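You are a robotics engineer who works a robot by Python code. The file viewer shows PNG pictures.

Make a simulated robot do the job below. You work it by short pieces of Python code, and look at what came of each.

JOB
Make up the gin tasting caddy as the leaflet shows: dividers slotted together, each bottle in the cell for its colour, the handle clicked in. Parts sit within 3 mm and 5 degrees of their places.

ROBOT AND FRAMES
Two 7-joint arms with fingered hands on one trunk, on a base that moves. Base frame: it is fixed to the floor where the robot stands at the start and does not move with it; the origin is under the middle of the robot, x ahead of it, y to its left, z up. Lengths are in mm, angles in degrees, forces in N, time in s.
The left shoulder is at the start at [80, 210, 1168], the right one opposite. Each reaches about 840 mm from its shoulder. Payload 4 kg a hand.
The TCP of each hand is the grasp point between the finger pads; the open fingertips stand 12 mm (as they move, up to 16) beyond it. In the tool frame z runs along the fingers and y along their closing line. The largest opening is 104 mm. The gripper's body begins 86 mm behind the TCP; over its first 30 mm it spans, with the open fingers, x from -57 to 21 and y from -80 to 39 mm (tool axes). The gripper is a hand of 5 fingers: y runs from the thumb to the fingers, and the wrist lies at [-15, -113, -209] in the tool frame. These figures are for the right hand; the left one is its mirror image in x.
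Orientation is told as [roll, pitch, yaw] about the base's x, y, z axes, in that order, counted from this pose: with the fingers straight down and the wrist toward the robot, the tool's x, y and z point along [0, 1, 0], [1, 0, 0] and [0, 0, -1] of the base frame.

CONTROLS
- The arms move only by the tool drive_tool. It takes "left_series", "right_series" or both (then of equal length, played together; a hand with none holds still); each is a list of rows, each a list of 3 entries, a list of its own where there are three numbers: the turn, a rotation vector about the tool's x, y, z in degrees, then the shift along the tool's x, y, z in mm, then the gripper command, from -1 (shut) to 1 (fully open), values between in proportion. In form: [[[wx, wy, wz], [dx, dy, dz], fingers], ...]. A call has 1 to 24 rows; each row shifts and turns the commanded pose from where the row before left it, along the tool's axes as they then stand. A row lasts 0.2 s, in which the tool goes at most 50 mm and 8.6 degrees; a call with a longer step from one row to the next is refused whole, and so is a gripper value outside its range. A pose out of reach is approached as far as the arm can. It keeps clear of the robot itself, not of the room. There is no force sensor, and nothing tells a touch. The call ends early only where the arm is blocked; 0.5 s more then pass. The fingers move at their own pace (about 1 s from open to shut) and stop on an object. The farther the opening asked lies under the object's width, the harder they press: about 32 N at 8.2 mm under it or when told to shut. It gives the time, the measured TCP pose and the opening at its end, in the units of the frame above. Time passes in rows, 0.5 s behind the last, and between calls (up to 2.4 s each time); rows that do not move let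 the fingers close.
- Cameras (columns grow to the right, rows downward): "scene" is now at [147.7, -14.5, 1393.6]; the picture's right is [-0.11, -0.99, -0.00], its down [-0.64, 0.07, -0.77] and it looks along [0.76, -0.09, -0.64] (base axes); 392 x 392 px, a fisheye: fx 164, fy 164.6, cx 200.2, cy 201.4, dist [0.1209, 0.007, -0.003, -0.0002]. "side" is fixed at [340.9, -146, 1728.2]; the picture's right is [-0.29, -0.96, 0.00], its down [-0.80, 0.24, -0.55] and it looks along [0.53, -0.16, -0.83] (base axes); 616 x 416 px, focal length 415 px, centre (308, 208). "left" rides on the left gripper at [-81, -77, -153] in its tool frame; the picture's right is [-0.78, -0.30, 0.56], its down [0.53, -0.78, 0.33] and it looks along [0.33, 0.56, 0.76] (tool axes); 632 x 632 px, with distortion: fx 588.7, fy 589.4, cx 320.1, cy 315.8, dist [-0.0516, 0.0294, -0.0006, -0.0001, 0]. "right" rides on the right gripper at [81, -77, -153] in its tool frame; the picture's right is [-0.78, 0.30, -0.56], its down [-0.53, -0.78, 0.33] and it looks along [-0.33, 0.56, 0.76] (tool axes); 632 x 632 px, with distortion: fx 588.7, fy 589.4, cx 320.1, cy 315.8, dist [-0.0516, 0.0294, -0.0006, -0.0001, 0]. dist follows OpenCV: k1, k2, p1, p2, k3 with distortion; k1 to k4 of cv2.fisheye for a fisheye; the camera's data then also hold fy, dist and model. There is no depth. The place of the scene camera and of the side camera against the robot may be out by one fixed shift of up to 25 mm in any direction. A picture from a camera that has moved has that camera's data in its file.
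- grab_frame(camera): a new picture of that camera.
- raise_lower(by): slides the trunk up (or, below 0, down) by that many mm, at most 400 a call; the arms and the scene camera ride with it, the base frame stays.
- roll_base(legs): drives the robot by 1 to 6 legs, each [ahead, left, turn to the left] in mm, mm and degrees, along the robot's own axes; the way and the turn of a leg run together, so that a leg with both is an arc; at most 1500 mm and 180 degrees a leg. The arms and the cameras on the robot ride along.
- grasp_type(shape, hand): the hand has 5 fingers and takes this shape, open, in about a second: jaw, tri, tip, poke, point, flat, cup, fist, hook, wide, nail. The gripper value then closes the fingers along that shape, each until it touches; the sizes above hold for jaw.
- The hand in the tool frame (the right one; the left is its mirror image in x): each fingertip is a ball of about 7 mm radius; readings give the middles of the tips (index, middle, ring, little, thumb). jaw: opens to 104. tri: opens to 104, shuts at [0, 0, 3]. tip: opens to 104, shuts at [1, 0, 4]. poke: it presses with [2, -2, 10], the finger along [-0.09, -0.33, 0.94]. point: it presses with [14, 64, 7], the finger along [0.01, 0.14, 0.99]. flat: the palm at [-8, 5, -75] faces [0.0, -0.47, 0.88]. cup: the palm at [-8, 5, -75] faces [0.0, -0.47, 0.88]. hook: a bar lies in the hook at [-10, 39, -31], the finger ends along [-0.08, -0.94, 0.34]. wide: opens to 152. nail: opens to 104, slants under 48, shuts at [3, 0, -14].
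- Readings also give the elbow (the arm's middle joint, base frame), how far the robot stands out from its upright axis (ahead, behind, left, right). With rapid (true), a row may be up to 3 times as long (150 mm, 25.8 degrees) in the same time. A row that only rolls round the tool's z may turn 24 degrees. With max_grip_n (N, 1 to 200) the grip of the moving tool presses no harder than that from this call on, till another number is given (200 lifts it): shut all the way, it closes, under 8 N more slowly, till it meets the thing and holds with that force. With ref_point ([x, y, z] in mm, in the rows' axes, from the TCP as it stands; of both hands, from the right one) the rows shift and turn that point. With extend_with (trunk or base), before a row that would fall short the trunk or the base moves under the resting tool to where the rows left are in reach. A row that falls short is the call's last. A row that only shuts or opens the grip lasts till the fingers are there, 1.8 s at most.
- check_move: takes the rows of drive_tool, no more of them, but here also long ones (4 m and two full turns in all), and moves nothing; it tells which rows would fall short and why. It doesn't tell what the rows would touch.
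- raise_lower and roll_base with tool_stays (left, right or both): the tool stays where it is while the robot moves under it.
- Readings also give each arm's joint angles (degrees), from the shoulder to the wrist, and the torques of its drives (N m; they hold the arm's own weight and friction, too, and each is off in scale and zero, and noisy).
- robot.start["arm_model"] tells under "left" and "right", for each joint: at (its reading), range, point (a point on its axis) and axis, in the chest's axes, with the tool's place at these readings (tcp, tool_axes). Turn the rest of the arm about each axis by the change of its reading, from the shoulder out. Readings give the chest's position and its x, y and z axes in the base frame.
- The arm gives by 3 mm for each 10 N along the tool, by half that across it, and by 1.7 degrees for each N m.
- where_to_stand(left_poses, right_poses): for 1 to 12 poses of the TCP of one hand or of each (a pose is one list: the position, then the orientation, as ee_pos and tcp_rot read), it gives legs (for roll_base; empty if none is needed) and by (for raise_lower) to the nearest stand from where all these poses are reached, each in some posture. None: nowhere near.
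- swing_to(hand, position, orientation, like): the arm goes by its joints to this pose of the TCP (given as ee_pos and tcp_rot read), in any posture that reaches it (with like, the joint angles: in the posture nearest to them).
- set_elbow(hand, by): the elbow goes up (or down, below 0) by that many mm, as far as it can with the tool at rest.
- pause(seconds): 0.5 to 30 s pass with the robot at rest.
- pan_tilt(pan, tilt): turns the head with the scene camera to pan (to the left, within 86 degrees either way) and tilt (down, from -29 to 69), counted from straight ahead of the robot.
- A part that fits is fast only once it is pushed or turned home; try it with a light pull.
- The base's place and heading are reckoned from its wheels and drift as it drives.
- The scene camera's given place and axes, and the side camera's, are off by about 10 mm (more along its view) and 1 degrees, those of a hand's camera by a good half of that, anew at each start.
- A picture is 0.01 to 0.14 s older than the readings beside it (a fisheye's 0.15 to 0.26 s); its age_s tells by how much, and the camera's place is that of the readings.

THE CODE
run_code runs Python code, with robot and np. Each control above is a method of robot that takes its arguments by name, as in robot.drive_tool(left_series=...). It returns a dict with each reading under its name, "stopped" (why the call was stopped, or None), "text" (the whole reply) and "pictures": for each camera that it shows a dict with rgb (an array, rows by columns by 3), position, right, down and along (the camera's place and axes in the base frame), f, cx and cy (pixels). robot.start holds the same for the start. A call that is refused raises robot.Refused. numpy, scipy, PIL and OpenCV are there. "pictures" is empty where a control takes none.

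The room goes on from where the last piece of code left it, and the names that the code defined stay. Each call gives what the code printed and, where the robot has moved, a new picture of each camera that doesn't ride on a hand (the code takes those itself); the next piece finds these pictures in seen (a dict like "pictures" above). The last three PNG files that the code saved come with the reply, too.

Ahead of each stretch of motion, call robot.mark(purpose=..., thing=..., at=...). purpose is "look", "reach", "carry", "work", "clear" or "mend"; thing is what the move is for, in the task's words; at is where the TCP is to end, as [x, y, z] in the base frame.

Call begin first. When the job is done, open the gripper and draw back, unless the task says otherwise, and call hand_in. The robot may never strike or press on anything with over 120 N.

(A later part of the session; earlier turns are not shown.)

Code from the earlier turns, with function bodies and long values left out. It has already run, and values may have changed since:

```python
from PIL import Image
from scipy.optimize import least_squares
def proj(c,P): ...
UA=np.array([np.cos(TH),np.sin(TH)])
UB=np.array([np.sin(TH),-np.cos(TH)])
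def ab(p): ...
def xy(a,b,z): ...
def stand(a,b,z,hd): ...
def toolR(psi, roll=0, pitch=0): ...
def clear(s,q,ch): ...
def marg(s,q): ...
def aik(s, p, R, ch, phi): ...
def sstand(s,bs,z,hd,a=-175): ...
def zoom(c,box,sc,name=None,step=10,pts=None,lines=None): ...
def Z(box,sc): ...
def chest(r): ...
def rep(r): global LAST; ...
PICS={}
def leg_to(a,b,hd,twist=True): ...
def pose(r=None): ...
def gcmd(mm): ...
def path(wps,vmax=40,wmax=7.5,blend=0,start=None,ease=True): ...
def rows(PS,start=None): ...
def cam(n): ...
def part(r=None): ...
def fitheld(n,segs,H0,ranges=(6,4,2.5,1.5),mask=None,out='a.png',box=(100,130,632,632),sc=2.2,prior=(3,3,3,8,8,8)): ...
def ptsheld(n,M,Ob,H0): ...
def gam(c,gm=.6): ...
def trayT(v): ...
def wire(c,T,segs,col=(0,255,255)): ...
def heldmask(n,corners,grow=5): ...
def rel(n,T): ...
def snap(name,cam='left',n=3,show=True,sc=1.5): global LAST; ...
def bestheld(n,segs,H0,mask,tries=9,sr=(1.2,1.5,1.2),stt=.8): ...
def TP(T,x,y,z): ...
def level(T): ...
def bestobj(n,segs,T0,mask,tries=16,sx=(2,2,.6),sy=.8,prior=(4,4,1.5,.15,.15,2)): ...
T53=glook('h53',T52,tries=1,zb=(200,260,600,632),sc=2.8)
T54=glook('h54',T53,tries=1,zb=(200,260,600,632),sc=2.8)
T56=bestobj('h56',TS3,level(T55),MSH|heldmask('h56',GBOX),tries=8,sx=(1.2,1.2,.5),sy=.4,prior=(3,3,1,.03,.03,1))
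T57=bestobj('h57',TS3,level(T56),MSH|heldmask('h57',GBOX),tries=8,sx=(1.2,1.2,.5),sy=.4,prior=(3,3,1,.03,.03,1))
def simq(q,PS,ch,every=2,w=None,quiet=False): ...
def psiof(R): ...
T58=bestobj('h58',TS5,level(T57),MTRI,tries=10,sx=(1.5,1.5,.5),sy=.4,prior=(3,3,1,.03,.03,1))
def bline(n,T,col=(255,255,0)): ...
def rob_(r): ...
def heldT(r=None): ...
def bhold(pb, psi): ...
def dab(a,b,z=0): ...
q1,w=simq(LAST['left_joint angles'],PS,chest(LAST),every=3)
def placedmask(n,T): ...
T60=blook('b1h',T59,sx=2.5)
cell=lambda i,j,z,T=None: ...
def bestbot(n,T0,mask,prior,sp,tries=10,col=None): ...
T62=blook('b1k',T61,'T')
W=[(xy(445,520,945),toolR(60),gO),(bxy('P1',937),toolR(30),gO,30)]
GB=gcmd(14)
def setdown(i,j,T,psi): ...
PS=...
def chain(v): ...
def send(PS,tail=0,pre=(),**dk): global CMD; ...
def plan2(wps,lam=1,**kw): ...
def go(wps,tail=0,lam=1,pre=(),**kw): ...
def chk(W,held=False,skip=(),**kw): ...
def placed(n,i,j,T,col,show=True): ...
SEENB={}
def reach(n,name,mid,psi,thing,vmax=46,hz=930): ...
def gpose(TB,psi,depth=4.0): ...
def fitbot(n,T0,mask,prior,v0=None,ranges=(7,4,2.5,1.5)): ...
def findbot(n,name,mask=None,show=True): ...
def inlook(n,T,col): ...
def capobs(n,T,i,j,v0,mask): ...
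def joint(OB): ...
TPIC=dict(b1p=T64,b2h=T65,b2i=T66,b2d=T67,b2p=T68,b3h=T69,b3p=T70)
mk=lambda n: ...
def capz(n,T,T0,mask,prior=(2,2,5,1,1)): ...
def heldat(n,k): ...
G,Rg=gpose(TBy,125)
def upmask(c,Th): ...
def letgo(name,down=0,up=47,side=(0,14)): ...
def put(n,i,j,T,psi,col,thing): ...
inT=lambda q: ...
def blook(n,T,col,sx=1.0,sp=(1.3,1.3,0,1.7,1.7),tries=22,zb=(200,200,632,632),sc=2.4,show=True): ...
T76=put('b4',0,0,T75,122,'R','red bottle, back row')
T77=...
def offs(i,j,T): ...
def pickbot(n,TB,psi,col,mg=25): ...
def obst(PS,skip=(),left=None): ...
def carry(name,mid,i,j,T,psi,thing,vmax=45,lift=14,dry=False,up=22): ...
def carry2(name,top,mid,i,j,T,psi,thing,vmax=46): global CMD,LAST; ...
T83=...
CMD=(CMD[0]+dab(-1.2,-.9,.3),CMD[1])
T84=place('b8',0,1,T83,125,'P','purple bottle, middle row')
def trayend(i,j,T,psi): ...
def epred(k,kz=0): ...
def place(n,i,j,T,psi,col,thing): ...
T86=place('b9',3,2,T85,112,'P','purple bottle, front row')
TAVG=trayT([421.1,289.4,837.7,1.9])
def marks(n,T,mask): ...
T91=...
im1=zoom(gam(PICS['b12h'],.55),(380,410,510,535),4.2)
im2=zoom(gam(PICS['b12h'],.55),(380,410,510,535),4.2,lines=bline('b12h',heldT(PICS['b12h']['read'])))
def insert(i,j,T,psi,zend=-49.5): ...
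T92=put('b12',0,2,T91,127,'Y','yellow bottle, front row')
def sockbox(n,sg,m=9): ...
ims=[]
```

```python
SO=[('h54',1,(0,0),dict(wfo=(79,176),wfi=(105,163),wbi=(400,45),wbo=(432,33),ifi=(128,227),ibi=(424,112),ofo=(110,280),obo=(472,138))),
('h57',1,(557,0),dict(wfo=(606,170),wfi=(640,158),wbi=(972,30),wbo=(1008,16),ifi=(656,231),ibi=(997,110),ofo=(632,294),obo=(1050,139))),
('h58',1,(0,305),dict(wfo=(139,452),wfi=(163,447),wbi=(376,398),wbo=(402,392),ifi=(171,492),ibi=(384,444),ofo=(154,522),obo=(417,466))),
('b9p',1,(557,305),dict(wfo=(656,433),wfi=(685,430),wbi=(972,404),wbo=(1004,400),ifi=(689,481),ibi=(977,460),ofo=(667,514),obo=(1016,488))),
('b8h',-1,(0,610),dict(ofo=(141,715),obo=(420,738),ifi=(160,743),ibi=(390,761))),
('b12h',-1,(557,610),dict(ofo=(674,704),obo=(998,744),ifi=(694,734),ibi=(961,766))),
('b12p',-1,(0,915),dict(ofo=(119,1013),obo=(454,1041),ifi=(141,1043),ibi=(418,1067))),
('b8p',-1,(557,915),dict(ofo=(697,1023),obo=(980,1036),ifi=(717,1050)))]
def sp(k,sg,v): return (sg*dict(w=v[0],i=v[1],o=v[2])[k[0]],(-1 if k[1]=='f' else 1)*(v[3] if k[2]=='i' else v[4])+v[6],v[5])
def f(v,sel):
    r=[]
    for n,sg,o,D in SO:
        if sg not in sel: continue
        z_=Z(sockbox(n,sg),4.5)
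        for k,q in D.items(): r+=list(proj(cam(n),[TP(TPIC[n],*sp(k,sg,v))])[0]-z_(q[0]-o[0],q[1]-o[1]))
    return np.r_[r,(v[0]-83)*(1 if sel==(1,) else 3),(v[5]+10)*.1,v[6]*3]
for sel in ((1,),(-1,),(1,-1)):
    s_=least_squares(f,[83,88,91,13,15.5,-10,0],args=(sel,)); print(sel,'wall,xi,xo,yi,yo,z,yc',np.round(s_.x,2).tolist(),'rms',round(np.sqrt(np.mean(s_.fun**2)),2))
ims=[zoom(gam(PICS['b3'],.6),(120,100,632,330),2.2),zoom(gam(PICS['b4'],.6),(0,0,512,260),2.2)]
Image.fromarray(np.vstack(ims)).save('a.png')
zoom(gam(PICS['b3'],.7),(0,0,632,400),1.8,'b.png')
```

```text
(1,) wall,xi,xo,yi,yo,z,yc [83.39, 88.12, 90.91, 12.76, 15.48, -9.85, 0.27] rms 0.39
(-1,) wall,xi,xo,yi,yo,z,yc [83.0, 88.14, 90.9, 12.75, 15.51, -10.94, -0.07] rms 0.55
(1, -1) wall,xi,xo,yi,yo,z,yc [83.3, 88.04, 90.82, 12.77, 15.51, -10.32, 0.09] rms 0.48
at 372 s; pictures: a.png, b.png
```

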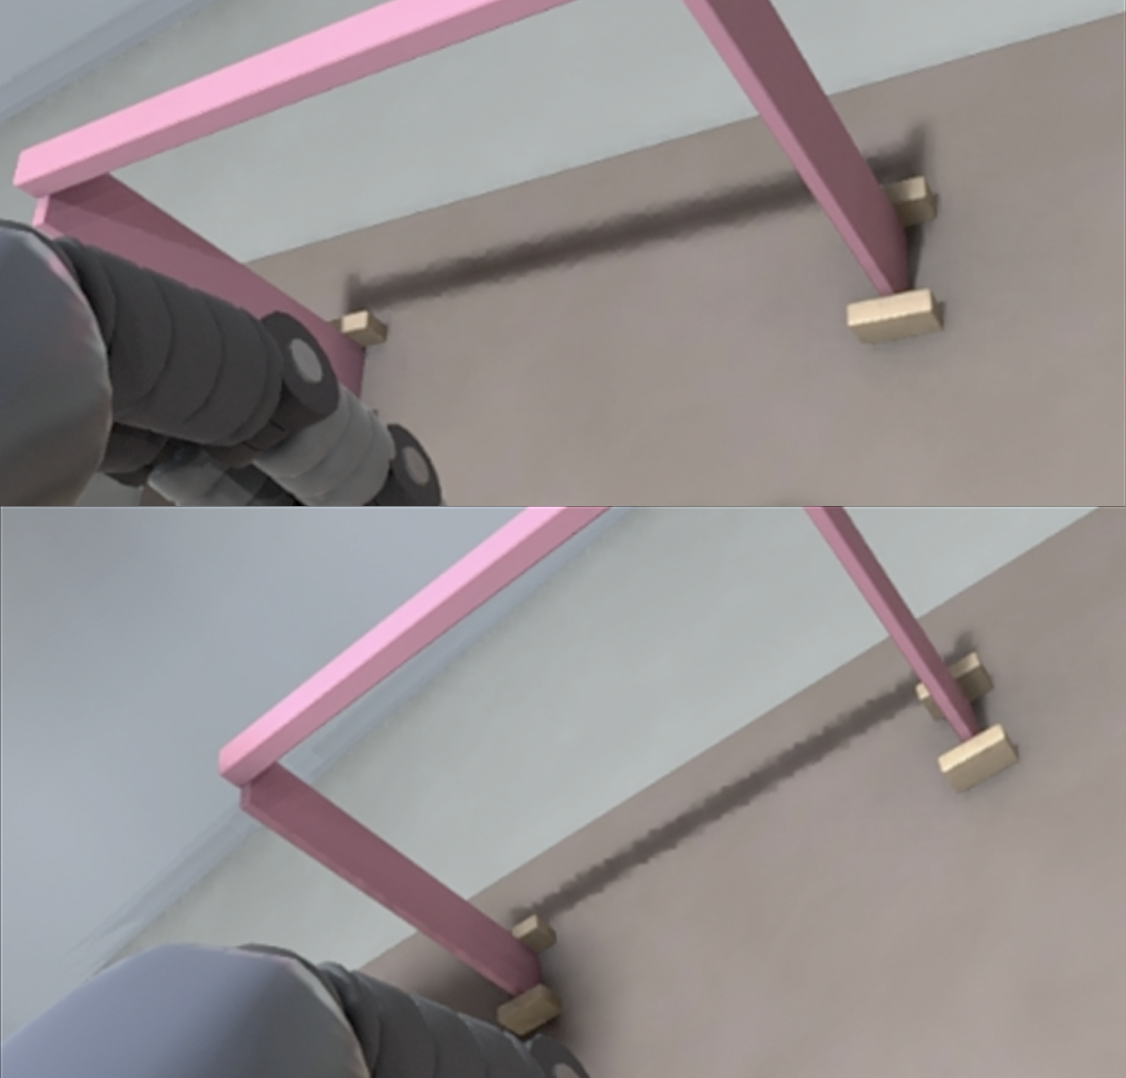

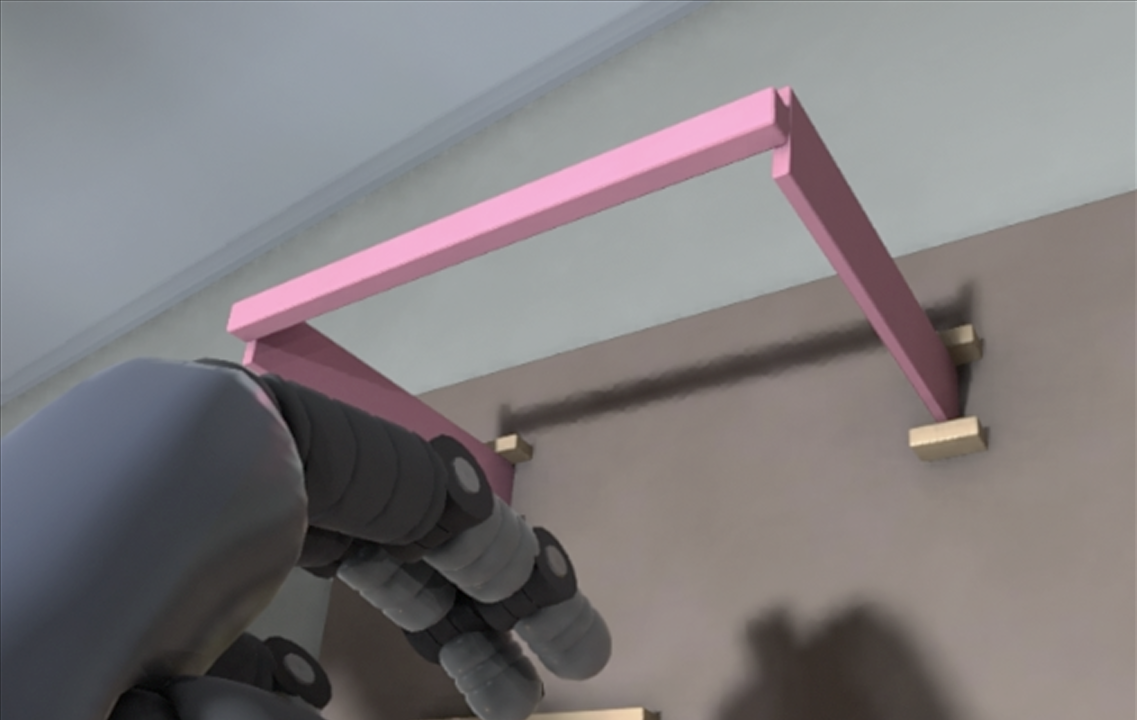

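```python
HB=[('b3',(110,155,190,215)),('b3',(400,38,480,108)),('b3',(490,170,570,260)),('b4',(85,95,165,155)),('b4',(210,175,290,245)),('b4',(400,50,480,135))]
tiles=[]
for n,bx in HB:
    im=zoom(gam(PICS[n],.6),bx,4.7); t=np.zeros((430,376,3),np.uint8); t[:im.shape[0],:im.shape[1]]=im[:430,:376]; tiles.append(t)
Image.fromarray(np.vstack([np.hstack(tiles[:3]),np.hstack(tiles[3:])])).save('a.png')
ims=[zoom(gam(PICS[n],.7),(0,0,632,632),.6)[:378,:378] for n in ('b2c','b3c','b4','b4c','b6','b8')]
Image.fromarray(np.vstack([np.hstack(ims[:3]),np.hstack(ims[3:])])).save('b.png')
```

```text
at 372 s; pictures: a.png, b.png
```

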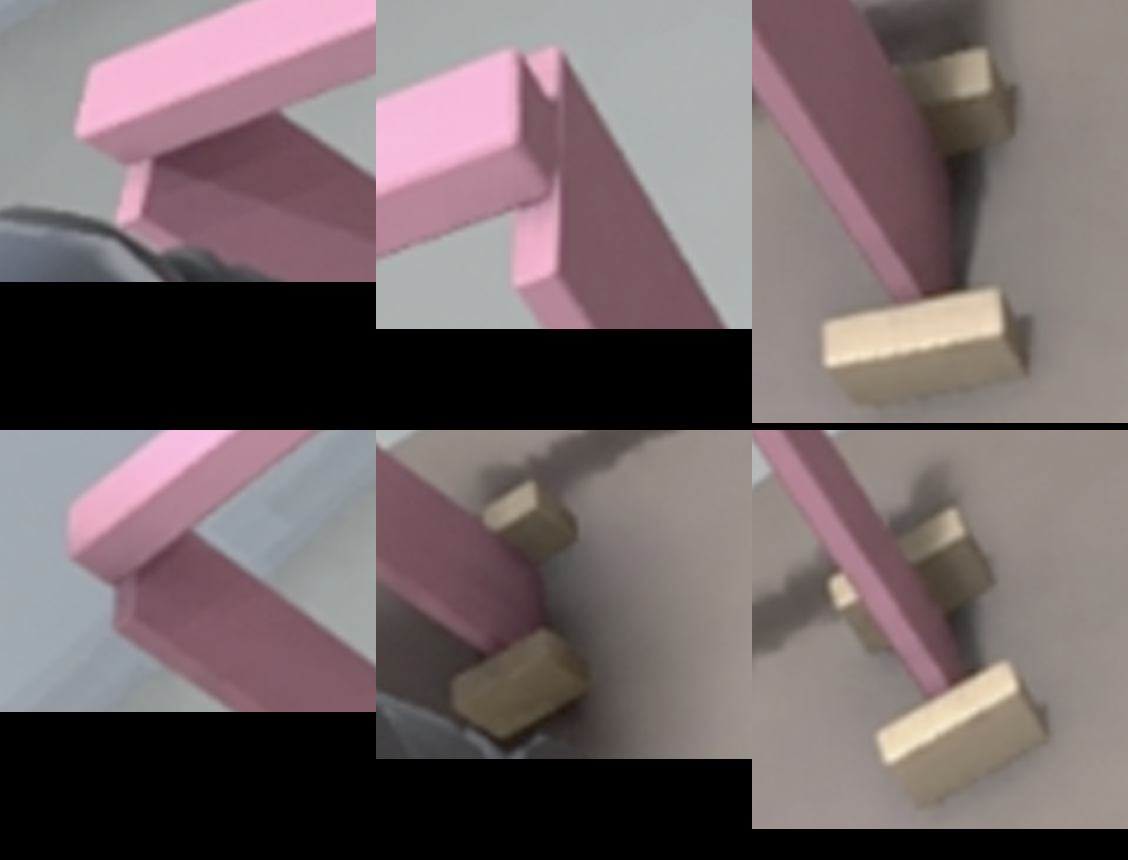

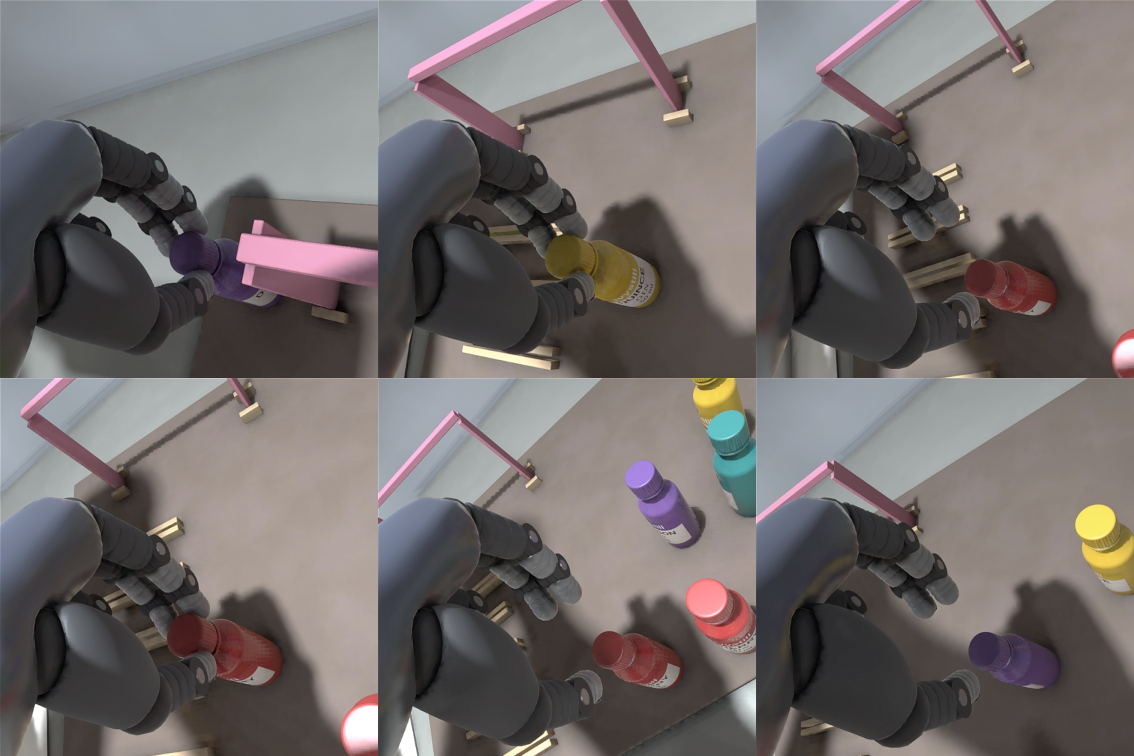

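```python
z0_=Z((110,155),4.7); z1_=Z((400,38),4.7); z3_=Z((85,95),4.7); z5=Z((440,390),5); z6=Z((200,280),3)
HO=dict(b3=dict(Ltb=z0_(92,65),Ltf=z0_(75,134),lfo=z0_(116,221),lfi=z0_(137,224),Rtb=z1_(518-376,48),Rtf=z1_(518-376,143),rbo=z1_(561-376,44),rfo=z1_(557-376,278),rfi=z1_(513-376,288)),
 b4=dict(Ltb=z3_(68,515-430),Ltf=z3_(67,550-430),lfo=z3_(114,628-430)),
 b2=dict(Ltb=z5(175,255),Ltf=z5(147,427),lbo=z5(243,157),lbi=z5(307,164),lfo=z5(180,565),lfi=z5(245,578)),
 b2c=dict(Ltb=z6(608,324),Ltf=z6(580,461),lbo=z6(672,258),lbi=z6(719,261),lfo=z6(610,576),lfi=z6(660,587)))
HD=dict(L=176,wb=10,hb=10,Xo=87.4,t=3.6,wl=24,hl=10,H=138)
def hpt(k,D):
    if k[0] in 'LR': return ((-1 if k[0]=='L' else 1)*D['L']/2,(1 if k[2]=='b' else -1)*D['wb']/2,0)
    return ((-1 if k[0]=='l' else 1)*(D['Xo']-(D['t'] if k[2]=='i' else 0)),(1 if k[1]=='b' else -1)*D['wl']/2,-D['hl'])
KS=['L','wb','Xo','t','wl','hl']; NS=list(HO)
def f(v):
    T=trayT(v[:4]); D=dict(HD); D.update(zip(KS,v[4:10])); r=[]
    for i,n in enumerate(NS):
        r+=list((proj(cam(n),[TP(T,*hpt(k,D))+v[10+3*i:13+3*i] for k in HO[n]])-np.array(list(HO[n].values()))).ravel()/.5)
    return np.r_[r,v[10:]/.7]
s_=least_squares(f,np.r_[406,782,926,-7,[HD[k] for k in KS],np.zeros(3*len(NS))]); sd=np.sqrt(np.diag(np.linalg.inv(s_.jac.T@s_.jac)))
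print(np.round(s_.x[:4],2).tolist(),dict(zip(KS,np.round(s_.x[4:10],2).tolist())),'sd',np.round(sd[:10],2).tolist(),'rms',np.sqrt(np.mean(s_.fun**2)),np.round(s_.x[10:],1).tolist())
HD.update(zip(KS,s_.x[4:10])); TH=trayT(s_.x[:4]); HD['H']=s_.x[2]-787.8
def boxsegs(x0,x1,y0,y1,z0,z1):
    S=[]
    for y in (y0,y1):
        for z in (z0,z1): S.append(((x0,y,z),(x1,y,z)))
    for x in (x0,x1):
        for z in (z0,z1): S.append(((x,y0,z),(x,y1,z)))
        for y in (y0,y1): S.append(((x,y,z0),(x,y,z1)))
    return S
def hboxes(D): return [(-D['L']/2,D['L']/2,-D['wb']/2,D['wb']/2,-D['hb'],0),(-D['Xo'],-D['Xo']+D['t'],-D['wl']/2,D['wl']/2,-D['H'],-D['hl']),(D['Xo']-D['t'],D['Xo'],-D['wl']/2,D['wl']/2,-D['H'],-D['hl'])]
def hsegs(D): return sum([boxsegs(*b) for b in hboxes(D)],[])
zoom(gam(PICS['b3'],.7),(100,20,600,300),2.25,'a.png',lines=wire(cam('b3'),TH,hsegs(HD)))
zoom(gam(PICS['b2c'],.7),(380,340,632,560),4,'b.png',lines=wire(cam('b2c'),TH,hsegs(HD)))
```

```text
[406.65, 779.23, 923.36, -7.05] {'L': 174.89, 'wb': 9.66, 'Xo': 87.43, 't': 3.87, 'wl': 23.92, 'hl': 7.88} sd [0.5, 0.41, 0.67, 0.07, 0.59, 0.12, 0.29, 0.09, 0.15, 0.14] rms 1.1164273265684606 [-0.6, 0.3, 0.5, -0.5, 0.3, -0.3, 0.9, -0.5, -0.3, 0.2, -0.1, 0.1]
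at 372 s; pictures: a.png, b.png
```

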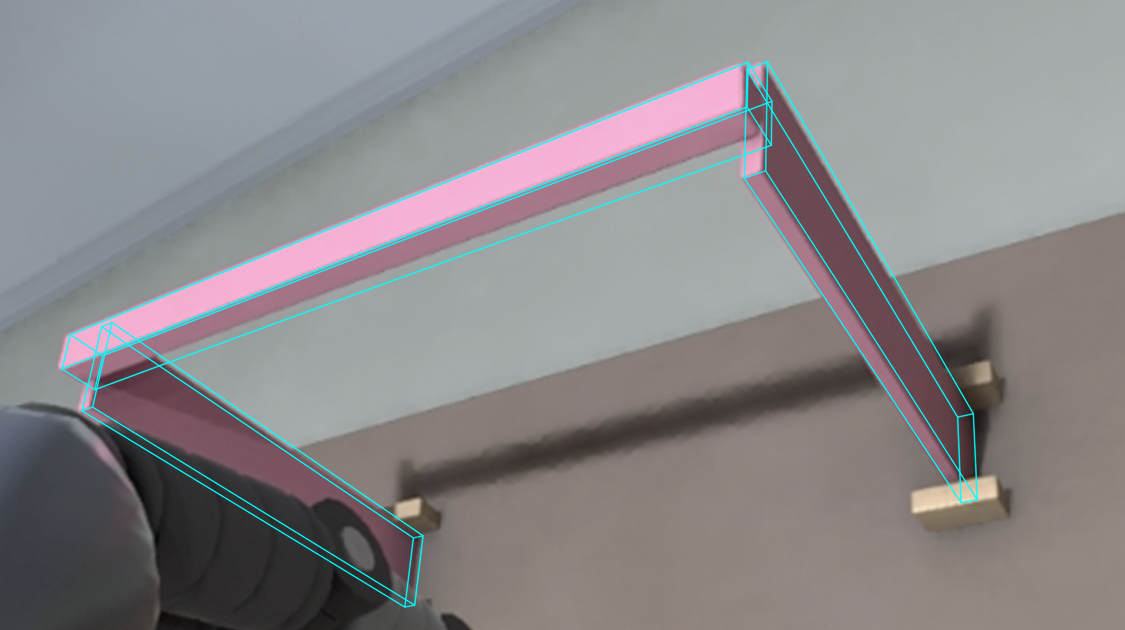

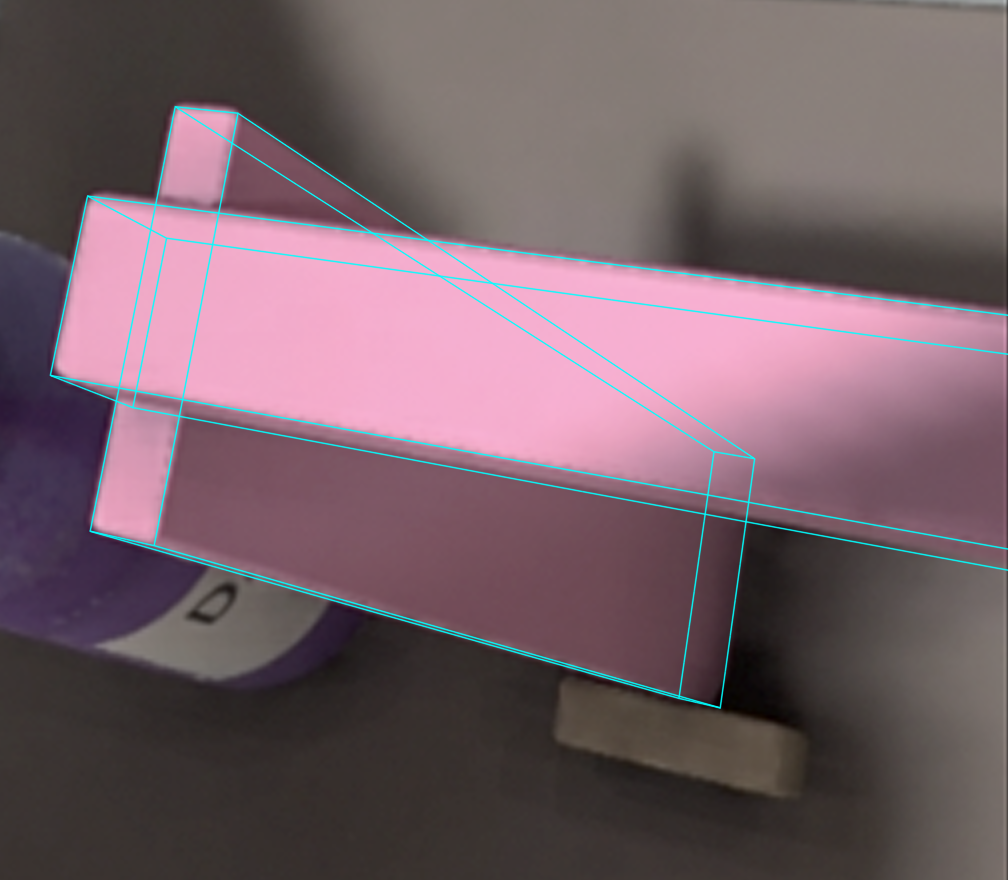

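```python
HD.update(L=175,wb=9.9,hb=8,hl=8,Xo=87.5,t=3.9,wl=24,H=135.5)
n='b12h'; c=cam(n); p,R=pose(PICS[n]['read']); ims=[]
SOCK=[s for sg in (1,-1) for s in [((sg*88.1,-12.75,-10),(sg*88.1,12.75,-10)),((sg*90.9,-15.5,-10),(sg*90.9,15.5,-10)),((sg*83.1,-12.75,-10),(sg*88.1,-12.75,-10)),((sg*83.1,12.75,-10),(sg*88.1,12.75,-10)),((sg*83.1,-15.5,-10),(sg*90.9,-15.5,-10)),((sg*83.1,15.5,-10),(sg*90.9,15.5,-10))]]
RIM=[((x0,y0,0),(x1,y1,0)) for X,Y in ((83,63),(79,59)) for x0,y0,x1,y1 in ((-X,-Y,X,-Y),(-X,Y,X,Y),(-X,-Y,-X,Y),(X,-Y,X,Y))]
FL=np.diag([1.,-1,-1])
for o in (0,22,40,-25):
    Th=(R@FL,p+R@np.array([o,0,-.5])); Tt=(Th[0],Th[1]+Th[0]@np.array([0,0,-135.5]))
    ims.append(zoom(gam(PICS[n],.7)//2,(100,180,700,700),.95,lines=wire(c,Th,hsegs(HD),(255,255,0))+wire(c,Tt,SOCK+RIM)))
Image.fromarray(np.vstack([np.hstack(ims[:2]),np.hstack(ims[2:])])).save('a.png')
```

```text
at 372 s; pictures: a.png
```

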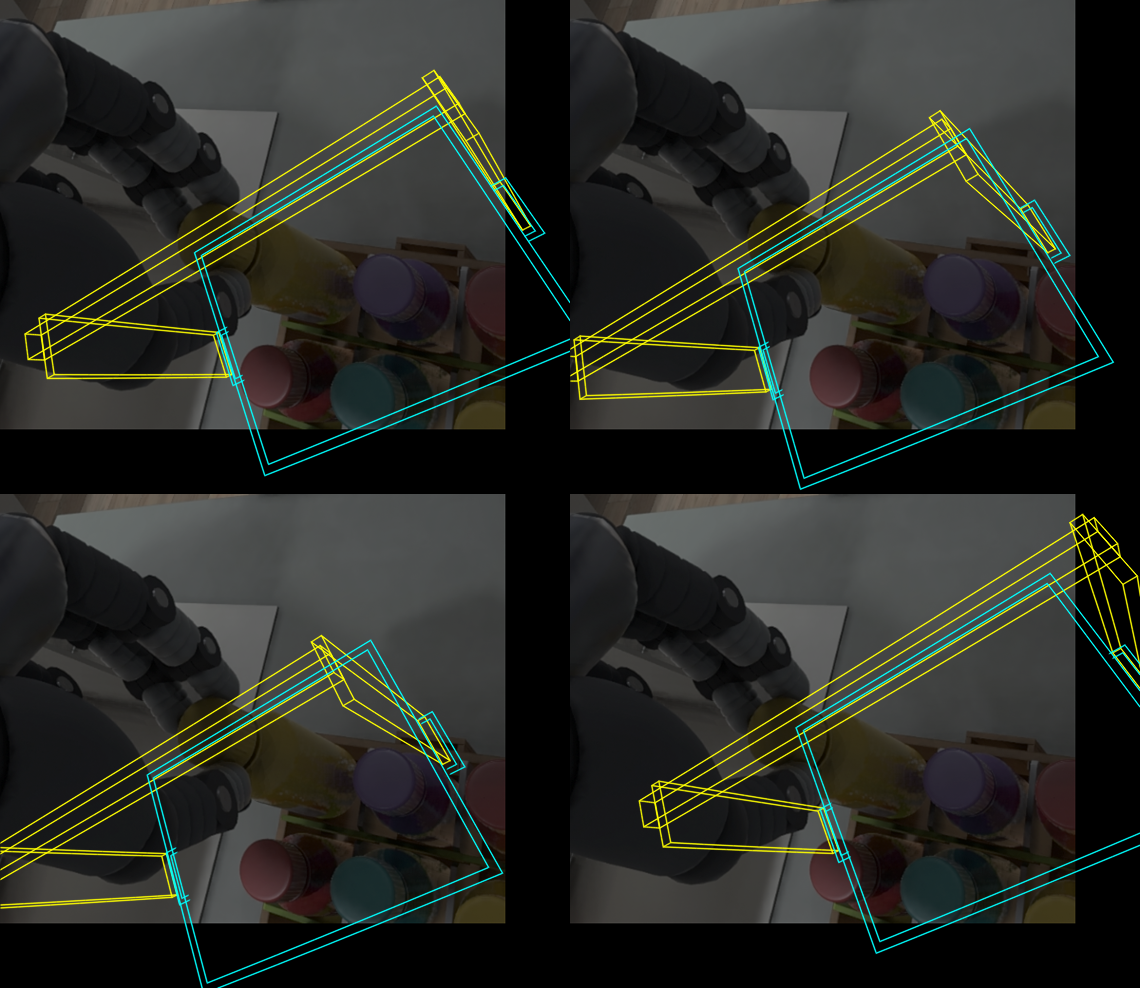

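```python
def mg(ch,p,psi,phis=(100,110,120,130)):
    b=(-99,0,0,0)
    for phi in phis:
        for q in aik('left',p,toolR(psi),ch,phi):
            if q[5]<0: continue
            cl=min(clear('left',q,ch).values()); m=min(marg('left',q),q[3]-18,(cl-25)/1.5)
            if m>b[0]: b=(m,phi,cl,q)
    return b
res=[]
for mode in (180,0):
    sg=-1 if mode==180 else 1
    P=[(xy(407,779+22*sg,923),mode-7),(xy(407,779+22*sg,1000),mode-7),(xy(421,289+22*sg,1040),mode+2),(xy(421,289+22*sg,970),mode+2),(xy(421,289+22*sg,926),mode+2)]
    out=[]
    for hd,a in ((-60,-160),(-45,-165),(-35,-172),(-20,-176),(-5,-172),(10,-175)):
        for bs in (280,340,400,460,520,565):
            for z in (1180,1220,1270,1320,1370):
                ch=sstand('left',bs,z,hd,a); M=[]
                for p,s in P[::-1]:
                    M.append(mg(ch,p,s))
                    if M[-1][0]<0: break
                out.append((min(m[0] for m in M[:3]),min(m[0] for m in M) if len(M)==5 else -99,hd,bs,z,[(round(m[0]),m[1],round(m[2])) for m in M[::-1]]))
    for key in (0,1):
        print('mode',mode,'by',('tray only','all')[key])
        for o in sorted(out,key=lambda x:-x[key])[:7]: print('  ',round(o[0]),round(o[1]),o[2:])
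```

```text
mode 180 by tray only
   20 -99 (-60, 280, 1370, [(-99, 0, 0), (20, 120, 146), (21, 120, 130), (23, 110, 133)])
   18 -99 (-60, 280, 1320, [(-99, 0, 0), (18, 130, 146), (20, 120, 130), (21, 120, 133)])
   18 -99 (-45, 280, 1370, [(-99, 0, 0), (18, 120, 146), (22, 120, 130), (21, 110, 133)])
   17 -99 (-45, 280, 1320, [(-99, 0, 0), (17, 130, 146), (19, 120, 130), (22, 120, 133)])
   16 -99 (-45, 340, 1370, [(-99, 0, 0), (16, 120, 146), (20, 120, 130), (21, 120, 133)])
   15 -99 (-45, 340, 1320, [(-99, 0, 0), (15, 130, 146), (17, 120, 130), (20, 120, 133)])
   15 -99 (-60, 340, 1370, [(-99, 0, 0), (15, 130, 146), (16, 120, 130), (18, 120, 133)])
mode 180 by all
   4 4 (-60, 520, 1370, [(6, 130, 205), (21, 120, 235), (4, 130, 146), (7, 130, 130), (4, 100, 133)])
   4 4 (-45, 520, 1320, [(6, 100, 141), (16, 130, 220), (7, 130, 146), (12, 130, 130), (4, 110, 133)])
   4 4 (-60, 460, 1270, [(7, 130, 146), (13, 130, 182), (4, 130, 146), (5, 130, 130), (7, 130, 133)])
   3 3 (-45, 520, 1270, [(15, 120, 145), (14, 130, 190), (3, 130, 146), (9, 130, 130), (12, 130, 133)])
   3 3 (-60, 460, 1220, [(13, 120, 112), (9, 130, 149), (3, 130, 146), (4, 130, 130), (5, 130, 133)])
   2 2 (-60, 520, 1320, [(17, 110, 164), (19, 120, 214), (2, 130, 146), (5, 130, 130), (7, 130, 133)])
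   2 2 (-60, 565, 1320, [(22, 110, 171), (21, 120, 221), (2, 130, 146), (5, 130, 130), (2, 130, 133)])
mode 0 by tray only
   8 8 (-20, 520, 1320, [(27, 110, 136), (32, 100, 168), (14, 120, 107), (19, 120, 64), (8, 100, 36)])
   8 8 (-20, 460, 1370, [(27, 110, 143), (31, 100, 179), (23, 120, 107), (22, 110, 64), (8, 100, 36)])
   8 8 (-20, 520, 1270, [(30, 110, 124), (34, 100, 153), (10, 110, 107), (16, 120, 64), (8, 100, 36)])
   8 8 (-20, 460, 1320, [(29, 100, 115), (35, 100, 166), (21, 120, 107), (21, 120, 64), (8, 100, 36)])
   8 8 (-20, 520, 1370, [(24, 110, 146), (28, 110, 197), (18, 120, 107), (19, 120, 64), (8, 100, 36)])
   8 8 (-20, 520, 1220, [(35, 100, 87), (28, 100, 137), (8, 100, 107), (12, 110, 64), (8, 100, 36)])
   8 8 (-20, 460, 1270, [(33, 100, 100), (34, 100, 151), (16, 110, 107), (22, 120, 64), (8, 100, 36)])
mode 0 by all
   8 8 (-20, 520, 1320, [(27, 110, 136), (32, 100, 168), (14, 120, 107), (19, 120, 64), (8, 100, 36)])
   8 8 (-20, 460, 1370, [(27, 110, 143), (31, 100, 179), (23, 120, 107), (22, 110, 64), (8, 100, 36)])
   8 8 (-20, 520, 1270, [(30, 110, 124), (34, 100, 153), (10, 110, 107), (16, 120, 64), (8, 100, 36)])
   8 8 (-20, 460, 1320, [(29, 100, 115), (35, 100, 166), (21, 120, 107), (21, 120, 64), (8, 100, 36)])
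   8 8 (-20, 520, 1370, [(24, 110, 146), (28, 110, 197), (18, 120, 107), (19, 120, 64), (8, 100, 36)])
   8 8 (-20, 520, 1220, [(35, 100, 87), (28, 100, 137), (8, 100, 107), (12, 110, 64), (8, 100, 36)])
   8 8 (-20, 460, 1270, [(33, 100, 100), (34, 100, 151), (16, 110, 107), (22, 120, 64), (8, 100, 36)])
at 372 s; pictures: none, as the robot has not moved
```

```python
for (k,l),obs in sorted(SEENB.items()):
    O=np.array([o[1] for o in obs if not (o[0]=='b3p')])+[(-.1,0,0,.1)[k],(.1,0,-.1)[l]]; m=np.median(O,0); print((k,l),len(O),np.round(m,1),'dist',round(np.linalg.norm(m),1),'spread',np.round(O.std(0),1))
TH=trayT([406.65,779.2,923.4,-7.05]); OX=22
def hgrasp(TH):
    Rg=TH[0]@np.diag([1.,-1,-1]); return TP(TH,-OX,0,-4.5)-Rg@np.array([0,0,3.2]),Rg
G,Rg=hgrasp(TH); print(ab(G),psiof(Rg))
gH=gcmd(32)
W=[(xy(400,400,938),toolR(130),gH),(xy(408,630,950),toolR(155),gH),(G+dab(0,-35,42),toolR(170),gH),(G+[0,0,34],Rg,gH,25)]
PS=plan2(W,blend=.6,vmax=45,wmax=8); q1,w=simq(LAST['left_joint angles'],PS,chest(LAST),every=2); print(w); print(robot.check_move(left_series=rows(PS+[(G,Rg,gH)],CMD))['text'])
```

```text
(0, 0) 6 [-1.3 -0.1] dist 1.3 spread [0.1 0.1]
(0, 1) 5 [0.  0.9] dist 0.9 spread [0.1 0.1]
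(0, 2) 1 [-0.1  1.4] dist 1.4 spread [0. 0.]
(1, 0) 7 [0.9 0.2] dist 0.9 spread [0.2 0.2]
(1, 1) 5 [-1.2 -1.1] dist 1.6 spread [0.2 0.2]
(1, 2) 1 [1.1 1.7] dist 2.0 spread [0. 0.]
(2, 0) 5 [ 1.5 -1.2] dist 1.9 spread [0.1 0.2]
(2, 1) 4 [-0.6 -0.7] dist 0.9 spread [0.1 0.2]
(2, 2) 1 [0.5 2.2] dist 2.3 spread [0. 0.]
(3, 0) 3 [-1.1  2.2] dist 2.5 spread [0.1 0.2]
(3, 1) 4 [0.5 1.1] dist 1.2 spread [0.1 0.2]
(3, 2) 1 [2.2 1. ] dist 2.4 spread [0. 0.]
Traceback (most recent call last):
  File "code208", line 4, in <module>
    TH=trayT([406.65,779.2,923.4,-7.05]); OX=22
  File "code41", line 13, in trayT
    def trayT(v): return Rz(29+v[3]-90),xy(v[0],v[1],v[2])
                                        ~~^^^^^^^^^^^^^^^^
  File "code5", line 4, in xy
    def xy(a,b,z): q=O+a*UA+b*UB; return np.array([q[0],q[1],z])
                                                        ~^^^
IndexError: index 1 is out of bounds for axis 0 with size 1
at 372 s; pictures: none, as the robot has not moved
```

```python
import inspect
print(UA,UB,TAVG)
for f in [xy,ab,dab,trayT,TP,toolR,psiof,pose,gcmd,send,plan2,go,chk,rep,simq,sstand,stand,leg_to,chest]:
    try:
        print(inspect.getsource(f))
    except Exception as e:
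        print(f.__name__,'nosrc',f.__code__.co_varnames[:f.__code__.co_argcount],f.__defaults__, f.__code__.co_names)
print(type(O), np.shape(O))
```

```text
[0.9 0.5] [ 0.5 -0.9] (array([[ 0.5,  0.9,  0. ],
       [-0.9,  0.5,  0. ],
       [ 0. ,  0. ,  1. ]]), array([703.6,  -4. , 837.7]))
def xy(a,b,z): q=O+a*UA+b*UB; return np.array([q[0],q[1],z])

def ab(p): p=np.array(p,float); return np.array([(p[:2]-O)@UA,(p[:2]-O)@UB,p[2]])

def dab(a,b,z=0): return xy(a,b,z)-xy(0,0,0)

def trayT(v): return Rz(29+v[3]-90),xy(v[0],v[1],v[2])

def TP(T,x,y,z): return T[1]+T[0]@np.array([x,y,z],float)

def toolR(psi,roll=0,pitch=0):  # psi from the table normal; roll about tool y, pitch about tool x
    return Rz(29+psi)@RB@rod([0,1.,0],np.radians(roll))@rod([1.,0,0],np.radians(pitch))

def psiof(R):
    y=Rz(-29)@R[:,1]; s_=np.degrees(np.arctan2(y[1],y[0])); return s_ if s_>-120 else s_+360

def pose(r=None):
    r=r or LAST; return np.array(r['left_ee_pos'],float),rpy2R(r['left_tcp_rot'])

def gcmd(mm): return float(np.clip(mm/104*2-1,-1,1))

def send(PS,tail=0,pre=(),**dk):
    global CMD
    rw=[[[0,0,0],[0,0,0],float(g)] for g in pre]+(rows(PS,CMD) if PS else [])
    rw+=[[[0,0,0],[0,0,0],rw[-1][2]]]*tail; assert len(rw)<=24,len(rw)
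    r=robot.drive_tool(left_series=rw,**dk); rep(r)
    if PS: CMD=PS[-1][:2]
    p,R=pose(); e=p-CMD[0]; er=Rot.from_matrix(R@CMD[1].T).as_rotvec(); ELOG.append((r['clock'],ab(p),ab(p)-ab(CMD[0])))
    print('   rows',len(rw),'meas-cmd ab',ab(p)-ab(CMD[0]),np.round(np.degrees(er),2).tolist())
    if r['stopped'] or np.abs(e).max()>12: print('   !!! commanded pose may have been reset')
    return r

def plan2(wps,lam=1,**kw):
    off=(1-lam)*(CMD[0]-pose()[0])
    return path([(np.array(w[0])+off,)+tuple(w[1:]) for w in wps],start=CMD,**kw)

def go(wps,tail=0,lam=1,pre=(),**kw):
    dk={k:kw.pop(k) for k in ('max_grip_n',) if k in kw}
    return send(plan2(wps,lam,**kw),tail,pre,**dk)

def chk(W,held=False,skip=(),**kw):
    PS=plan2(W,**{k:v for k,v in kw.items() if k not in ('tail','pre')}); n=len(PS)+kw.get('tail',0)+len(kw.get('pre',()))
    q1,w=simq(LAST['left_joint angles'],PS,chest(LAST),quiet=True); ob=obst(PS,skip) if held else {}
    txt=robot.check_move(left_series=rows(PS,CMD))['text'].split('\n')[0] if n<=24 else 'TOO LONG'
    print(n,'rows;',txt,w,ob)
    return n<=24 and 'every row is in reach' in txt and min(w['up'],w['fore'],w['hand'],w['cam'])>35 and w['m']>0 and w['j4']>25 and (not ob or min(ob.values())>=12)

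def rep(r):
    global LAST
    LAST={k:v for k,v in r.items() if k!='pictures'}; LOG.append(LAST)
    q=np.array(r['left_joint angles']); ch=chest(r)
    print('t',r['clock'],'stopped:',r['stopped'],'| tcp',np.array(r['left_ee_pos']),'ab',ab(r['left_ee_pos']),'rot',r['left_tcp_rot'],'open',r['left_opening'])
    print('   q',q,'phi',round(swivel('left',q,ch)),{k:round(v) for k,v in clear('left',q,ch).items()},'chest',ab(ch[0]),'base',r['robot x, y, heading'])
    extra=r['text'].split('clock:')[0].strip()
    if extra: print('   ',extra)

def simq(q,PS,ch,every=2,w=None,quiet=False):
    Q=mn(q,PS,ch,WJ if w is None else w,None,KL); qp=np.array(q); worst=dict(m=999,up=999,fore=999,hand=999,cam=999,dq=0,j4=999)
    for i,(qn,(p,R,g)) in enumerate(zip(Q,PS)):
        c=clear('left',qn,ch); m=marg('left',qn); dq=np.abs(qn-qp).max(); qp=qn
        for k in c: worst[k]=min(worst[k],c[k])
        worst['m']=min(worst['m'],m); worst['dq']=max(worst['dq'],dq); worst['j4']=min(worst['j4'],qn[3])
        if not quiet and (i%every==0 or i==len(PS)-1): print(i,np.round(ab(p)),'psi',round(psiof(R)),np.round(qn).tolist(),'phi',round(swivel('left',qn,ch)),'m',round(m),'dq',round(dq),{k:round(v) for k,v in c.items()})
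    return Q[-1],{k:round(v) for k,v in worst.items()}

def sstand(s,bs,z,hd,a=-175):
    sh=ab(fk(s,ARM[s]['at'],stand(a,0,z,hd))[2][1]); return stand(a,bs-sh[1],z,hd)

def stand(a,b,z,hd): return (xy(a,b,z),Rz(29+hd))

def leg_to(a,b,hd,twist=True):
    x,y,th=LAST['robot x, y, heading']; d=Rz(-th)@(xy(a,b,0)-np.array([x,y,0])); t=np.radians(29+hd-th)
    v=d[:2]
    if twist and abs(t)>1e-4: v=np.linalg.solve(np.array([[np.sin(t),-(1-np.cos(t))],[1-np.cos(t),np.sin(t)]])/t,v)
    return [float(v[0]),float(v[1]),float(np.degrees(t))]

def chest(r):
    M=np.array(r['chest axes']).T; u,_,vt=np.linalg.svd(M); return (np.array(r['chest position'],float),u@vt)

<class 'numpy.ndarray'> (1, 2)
at 372 s; pictures: none, as the robot has not moved
```

```python
np.set_printoptions(precision=3,suppress=True)
O=TAVG[1][:2]-421.1*UA-289.4*UB
print(O,UA,UB,ab([646.2,15.2,931]),ab([1016.2,-589.3,0]))
np.set_printoptions(precision=1,suppress=True)
print(ab(TH[1]), ab(T92[1]), ab(pose()[0]), psiof(pose()[1]), ab(CMD[0]), HD)
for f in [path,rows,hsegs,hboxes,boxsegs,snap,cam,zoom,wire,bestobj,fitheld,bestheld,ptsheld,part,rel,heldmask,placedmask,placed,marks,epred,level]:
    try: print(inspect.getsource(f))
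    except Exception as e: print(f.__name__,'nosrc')
```

```text
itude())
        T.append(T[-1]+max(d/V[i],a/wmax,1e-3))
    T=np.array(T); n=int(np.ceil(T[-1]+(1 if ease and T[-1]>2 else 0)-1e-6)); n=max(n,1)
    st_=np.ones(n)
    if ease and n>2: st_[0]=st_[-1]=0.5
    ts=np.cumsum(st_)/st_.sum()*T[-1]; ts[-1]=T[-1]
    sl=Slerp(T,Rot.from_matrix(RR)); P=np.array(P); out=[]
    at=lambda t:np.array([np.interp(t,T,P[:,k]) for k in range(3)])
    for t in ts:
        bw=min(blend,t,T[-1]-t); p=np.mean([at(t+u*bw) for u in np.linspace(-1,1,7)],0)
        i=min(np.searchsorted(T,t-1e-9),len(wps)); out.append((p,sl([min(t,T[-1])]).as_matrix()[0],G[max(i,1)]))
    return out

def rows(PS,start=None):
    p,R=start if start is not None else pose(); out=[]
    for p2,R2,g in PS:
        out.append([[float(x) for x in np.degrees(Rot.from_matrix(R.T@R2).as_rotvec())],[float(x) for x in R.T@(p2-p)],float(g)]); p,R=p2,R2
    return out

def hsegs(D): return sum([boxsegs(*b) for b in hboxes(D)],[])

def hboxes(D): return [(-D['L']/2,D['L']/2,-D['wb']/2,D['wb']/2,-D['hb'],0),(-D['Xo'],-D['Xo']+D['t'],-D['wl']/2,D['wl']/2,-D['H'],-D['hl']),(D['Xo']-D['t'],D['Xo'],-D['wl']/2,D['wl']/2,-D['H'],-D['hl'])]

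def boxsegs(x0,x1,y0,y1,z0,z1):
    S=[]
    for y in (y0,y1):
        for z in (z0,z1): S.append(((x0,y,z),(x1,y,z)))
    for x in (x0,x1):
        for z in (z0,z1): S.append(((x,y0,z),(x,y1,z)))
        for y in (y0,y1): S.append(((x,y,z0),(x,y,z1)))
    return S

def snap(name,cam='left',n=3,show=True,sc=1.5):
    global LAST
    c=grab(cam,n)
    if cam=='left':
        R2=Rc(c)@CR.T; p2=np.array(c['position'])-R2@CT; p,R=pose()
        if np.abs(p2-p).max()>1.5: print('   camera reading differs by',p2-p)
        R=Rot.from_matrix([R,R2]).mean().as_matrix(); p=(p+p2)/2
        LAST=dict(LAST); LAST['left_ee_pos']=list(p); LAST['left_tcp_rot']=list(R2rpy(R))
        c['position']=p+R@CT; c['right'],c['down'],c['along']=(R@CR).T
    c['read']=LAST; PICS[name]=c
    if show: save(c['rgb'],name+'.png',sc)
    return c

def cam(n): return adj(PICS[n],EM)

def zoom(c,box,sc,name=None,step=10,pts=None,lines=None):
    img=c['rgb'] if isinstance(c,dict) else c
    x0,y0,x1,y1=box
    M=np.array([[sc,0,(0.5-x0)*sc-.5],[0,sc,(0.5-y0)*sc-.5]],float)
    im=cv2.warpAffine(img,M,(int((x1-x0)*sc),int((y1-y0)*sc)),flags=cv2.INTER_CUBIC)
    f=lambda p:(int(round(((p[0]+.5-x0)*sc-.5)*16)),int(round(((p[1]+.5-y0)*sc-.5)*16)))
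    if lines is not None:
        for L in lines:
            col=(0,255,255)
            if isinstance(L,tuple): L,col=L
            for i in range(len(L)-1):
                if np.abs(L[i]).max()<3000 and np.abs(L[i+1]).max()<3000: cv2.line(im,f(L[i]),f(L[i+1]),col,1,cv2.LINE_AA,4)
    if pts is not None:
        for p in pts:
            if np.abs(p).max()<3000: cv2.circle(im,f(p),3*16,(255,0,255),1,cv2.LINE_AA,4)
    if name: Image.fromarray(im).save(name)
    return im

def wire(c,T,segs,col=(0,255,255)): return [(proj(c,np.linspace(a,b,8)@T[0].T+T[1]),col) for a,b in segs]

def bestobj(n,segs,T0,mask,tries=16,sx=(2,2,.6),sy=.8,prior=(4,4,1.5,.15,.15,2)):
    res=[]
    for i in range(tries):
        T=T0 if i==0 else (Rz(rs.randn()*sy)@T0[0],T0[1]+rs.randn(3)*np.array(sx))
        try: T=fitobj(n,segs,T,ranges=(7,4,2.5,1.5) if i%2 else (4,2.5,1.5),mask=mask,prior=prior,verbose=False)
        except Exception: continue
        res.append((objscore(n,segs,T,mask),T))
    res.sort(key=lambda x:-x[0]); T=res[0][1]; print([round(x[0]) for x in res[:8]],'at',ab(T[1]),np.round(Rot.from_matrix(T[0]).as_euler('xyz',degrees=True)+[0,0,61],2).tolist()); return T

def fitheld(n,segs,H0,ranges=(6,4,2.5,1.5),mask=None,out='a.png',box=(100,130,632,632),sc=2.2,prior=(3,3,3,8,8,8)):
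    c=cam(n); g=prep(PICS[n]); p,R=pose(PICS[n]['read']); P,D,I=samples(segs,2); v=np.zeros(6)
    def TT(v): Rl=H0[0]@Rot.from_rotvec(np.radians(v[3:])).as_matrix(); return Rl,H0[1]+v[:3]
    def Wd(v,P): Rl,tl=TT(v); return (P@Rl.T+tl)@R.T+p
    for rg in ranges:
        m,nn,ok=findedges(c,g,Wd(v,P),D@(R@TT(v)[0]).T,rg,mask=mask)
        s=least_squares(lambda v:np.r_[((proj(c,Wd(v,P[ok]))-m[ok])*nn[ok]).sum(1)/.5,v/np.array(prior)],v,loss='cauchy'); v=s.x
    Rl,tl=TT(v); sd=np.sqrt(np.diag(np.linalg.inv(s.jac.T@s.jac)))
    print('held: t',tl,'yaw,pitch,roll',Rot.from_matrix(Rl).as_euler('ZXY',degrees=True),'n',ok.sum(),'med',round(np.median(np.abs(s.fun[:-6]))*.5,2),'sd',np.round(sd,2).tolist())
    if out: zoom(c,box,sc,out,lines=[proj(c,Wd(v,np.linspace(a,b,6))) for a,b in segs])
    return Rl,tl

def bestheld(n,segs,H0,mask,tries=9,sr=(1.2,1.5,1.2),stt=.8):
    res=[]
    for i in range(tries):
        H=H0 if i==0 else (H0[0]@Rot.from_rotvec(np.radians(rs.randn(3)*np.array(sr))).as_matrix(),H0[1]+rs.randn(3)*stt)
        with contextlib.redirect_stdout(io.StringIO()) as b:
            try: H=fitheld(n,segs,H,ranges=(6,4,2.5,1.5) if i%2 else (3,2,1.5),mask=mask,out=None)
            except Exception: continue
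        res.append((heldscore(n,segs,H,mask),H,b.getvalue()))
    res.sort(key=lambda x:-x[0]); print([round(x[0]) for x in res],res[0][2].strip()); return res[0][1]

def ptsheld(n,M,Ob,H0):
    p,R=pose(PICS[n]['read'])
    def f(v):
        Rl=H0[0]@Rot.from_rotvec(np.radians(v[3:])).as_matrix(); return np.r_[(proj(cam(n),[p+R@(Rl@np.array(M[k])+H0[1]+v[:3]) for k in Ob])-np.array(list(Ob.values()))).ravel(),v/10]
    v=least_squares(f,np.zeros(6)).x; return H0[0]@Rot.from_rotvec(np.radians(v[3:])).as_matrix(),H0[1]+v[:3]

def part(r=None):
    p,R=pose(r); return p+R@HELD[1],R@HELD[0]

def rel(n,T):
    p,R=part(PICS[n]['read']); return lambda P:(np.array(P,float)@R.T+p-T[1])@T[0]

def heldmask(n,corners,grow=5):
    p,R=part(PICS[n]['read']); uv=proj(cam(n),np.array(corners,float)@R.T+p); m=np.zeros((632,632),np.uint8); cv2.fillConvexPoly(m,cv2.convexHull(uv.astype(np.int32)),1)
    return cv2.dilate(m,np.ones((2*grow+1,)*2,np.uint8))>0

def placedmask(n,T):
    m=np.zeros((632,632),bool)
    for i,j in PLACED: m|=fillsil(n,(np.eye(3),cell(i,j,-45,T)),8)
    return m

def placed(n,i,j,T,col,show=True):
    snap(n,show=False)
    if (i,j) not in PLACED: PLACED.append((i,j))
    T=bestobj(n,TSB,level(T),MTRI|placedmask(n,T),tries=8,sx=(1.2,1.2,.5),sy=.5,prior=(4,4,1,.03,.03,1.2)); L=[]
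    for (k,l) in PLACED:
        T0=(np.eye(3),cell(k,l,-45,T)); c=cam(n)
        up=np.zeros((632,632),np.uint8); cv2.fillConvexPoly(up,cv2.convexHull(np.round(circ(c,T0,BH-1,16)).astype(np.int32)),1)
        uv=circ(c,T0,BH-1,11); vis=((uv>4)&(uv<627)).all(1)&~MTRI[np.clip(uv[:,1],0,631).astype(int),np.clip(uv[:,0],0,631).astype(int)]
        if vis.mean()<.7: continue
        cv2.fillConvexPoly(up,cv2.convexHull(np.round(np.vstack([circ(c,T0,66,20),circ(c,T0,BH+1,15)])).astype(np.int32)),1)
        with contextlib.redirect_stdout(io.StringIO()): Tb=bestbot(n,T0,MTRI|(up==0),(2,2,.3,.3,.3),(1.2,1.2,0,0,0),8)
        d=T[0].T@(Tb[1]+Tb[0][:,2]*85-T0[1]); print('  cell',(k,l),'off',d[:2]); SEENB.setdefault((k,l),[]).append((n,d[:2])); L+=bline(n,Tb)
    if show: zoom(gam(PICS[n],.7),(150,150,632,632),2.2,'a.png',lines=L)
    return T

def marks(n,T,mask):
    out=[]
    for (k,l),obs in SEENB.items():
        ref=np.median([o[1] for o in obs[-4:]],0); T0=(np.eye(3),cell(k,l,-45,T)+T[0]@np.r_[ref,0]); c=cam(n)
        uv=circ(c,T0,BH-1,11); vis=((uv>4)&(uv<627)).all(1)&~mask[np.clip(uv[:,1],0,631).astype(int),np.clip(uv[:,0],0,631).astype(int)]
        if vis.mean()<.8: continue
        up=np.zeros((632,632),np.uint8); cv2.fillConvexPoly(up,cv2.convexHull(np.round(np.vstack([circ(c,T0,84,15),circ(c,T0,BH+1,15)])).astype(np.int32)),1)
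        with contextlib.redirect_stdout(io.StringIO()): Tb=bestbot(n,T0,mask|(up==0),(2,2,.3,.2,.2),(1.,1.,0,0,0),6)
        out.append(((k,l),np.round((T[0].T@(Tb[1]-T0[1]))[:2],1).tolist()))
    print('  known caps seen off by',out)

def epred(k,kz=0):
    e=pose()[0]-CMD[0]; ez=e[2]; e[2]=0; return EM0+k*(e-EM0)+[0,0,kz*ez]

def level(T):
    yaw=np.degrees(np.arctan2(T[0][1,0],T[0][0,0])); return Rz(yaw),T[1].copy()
at 372 s; pictures: none, as the robot has not moved
```

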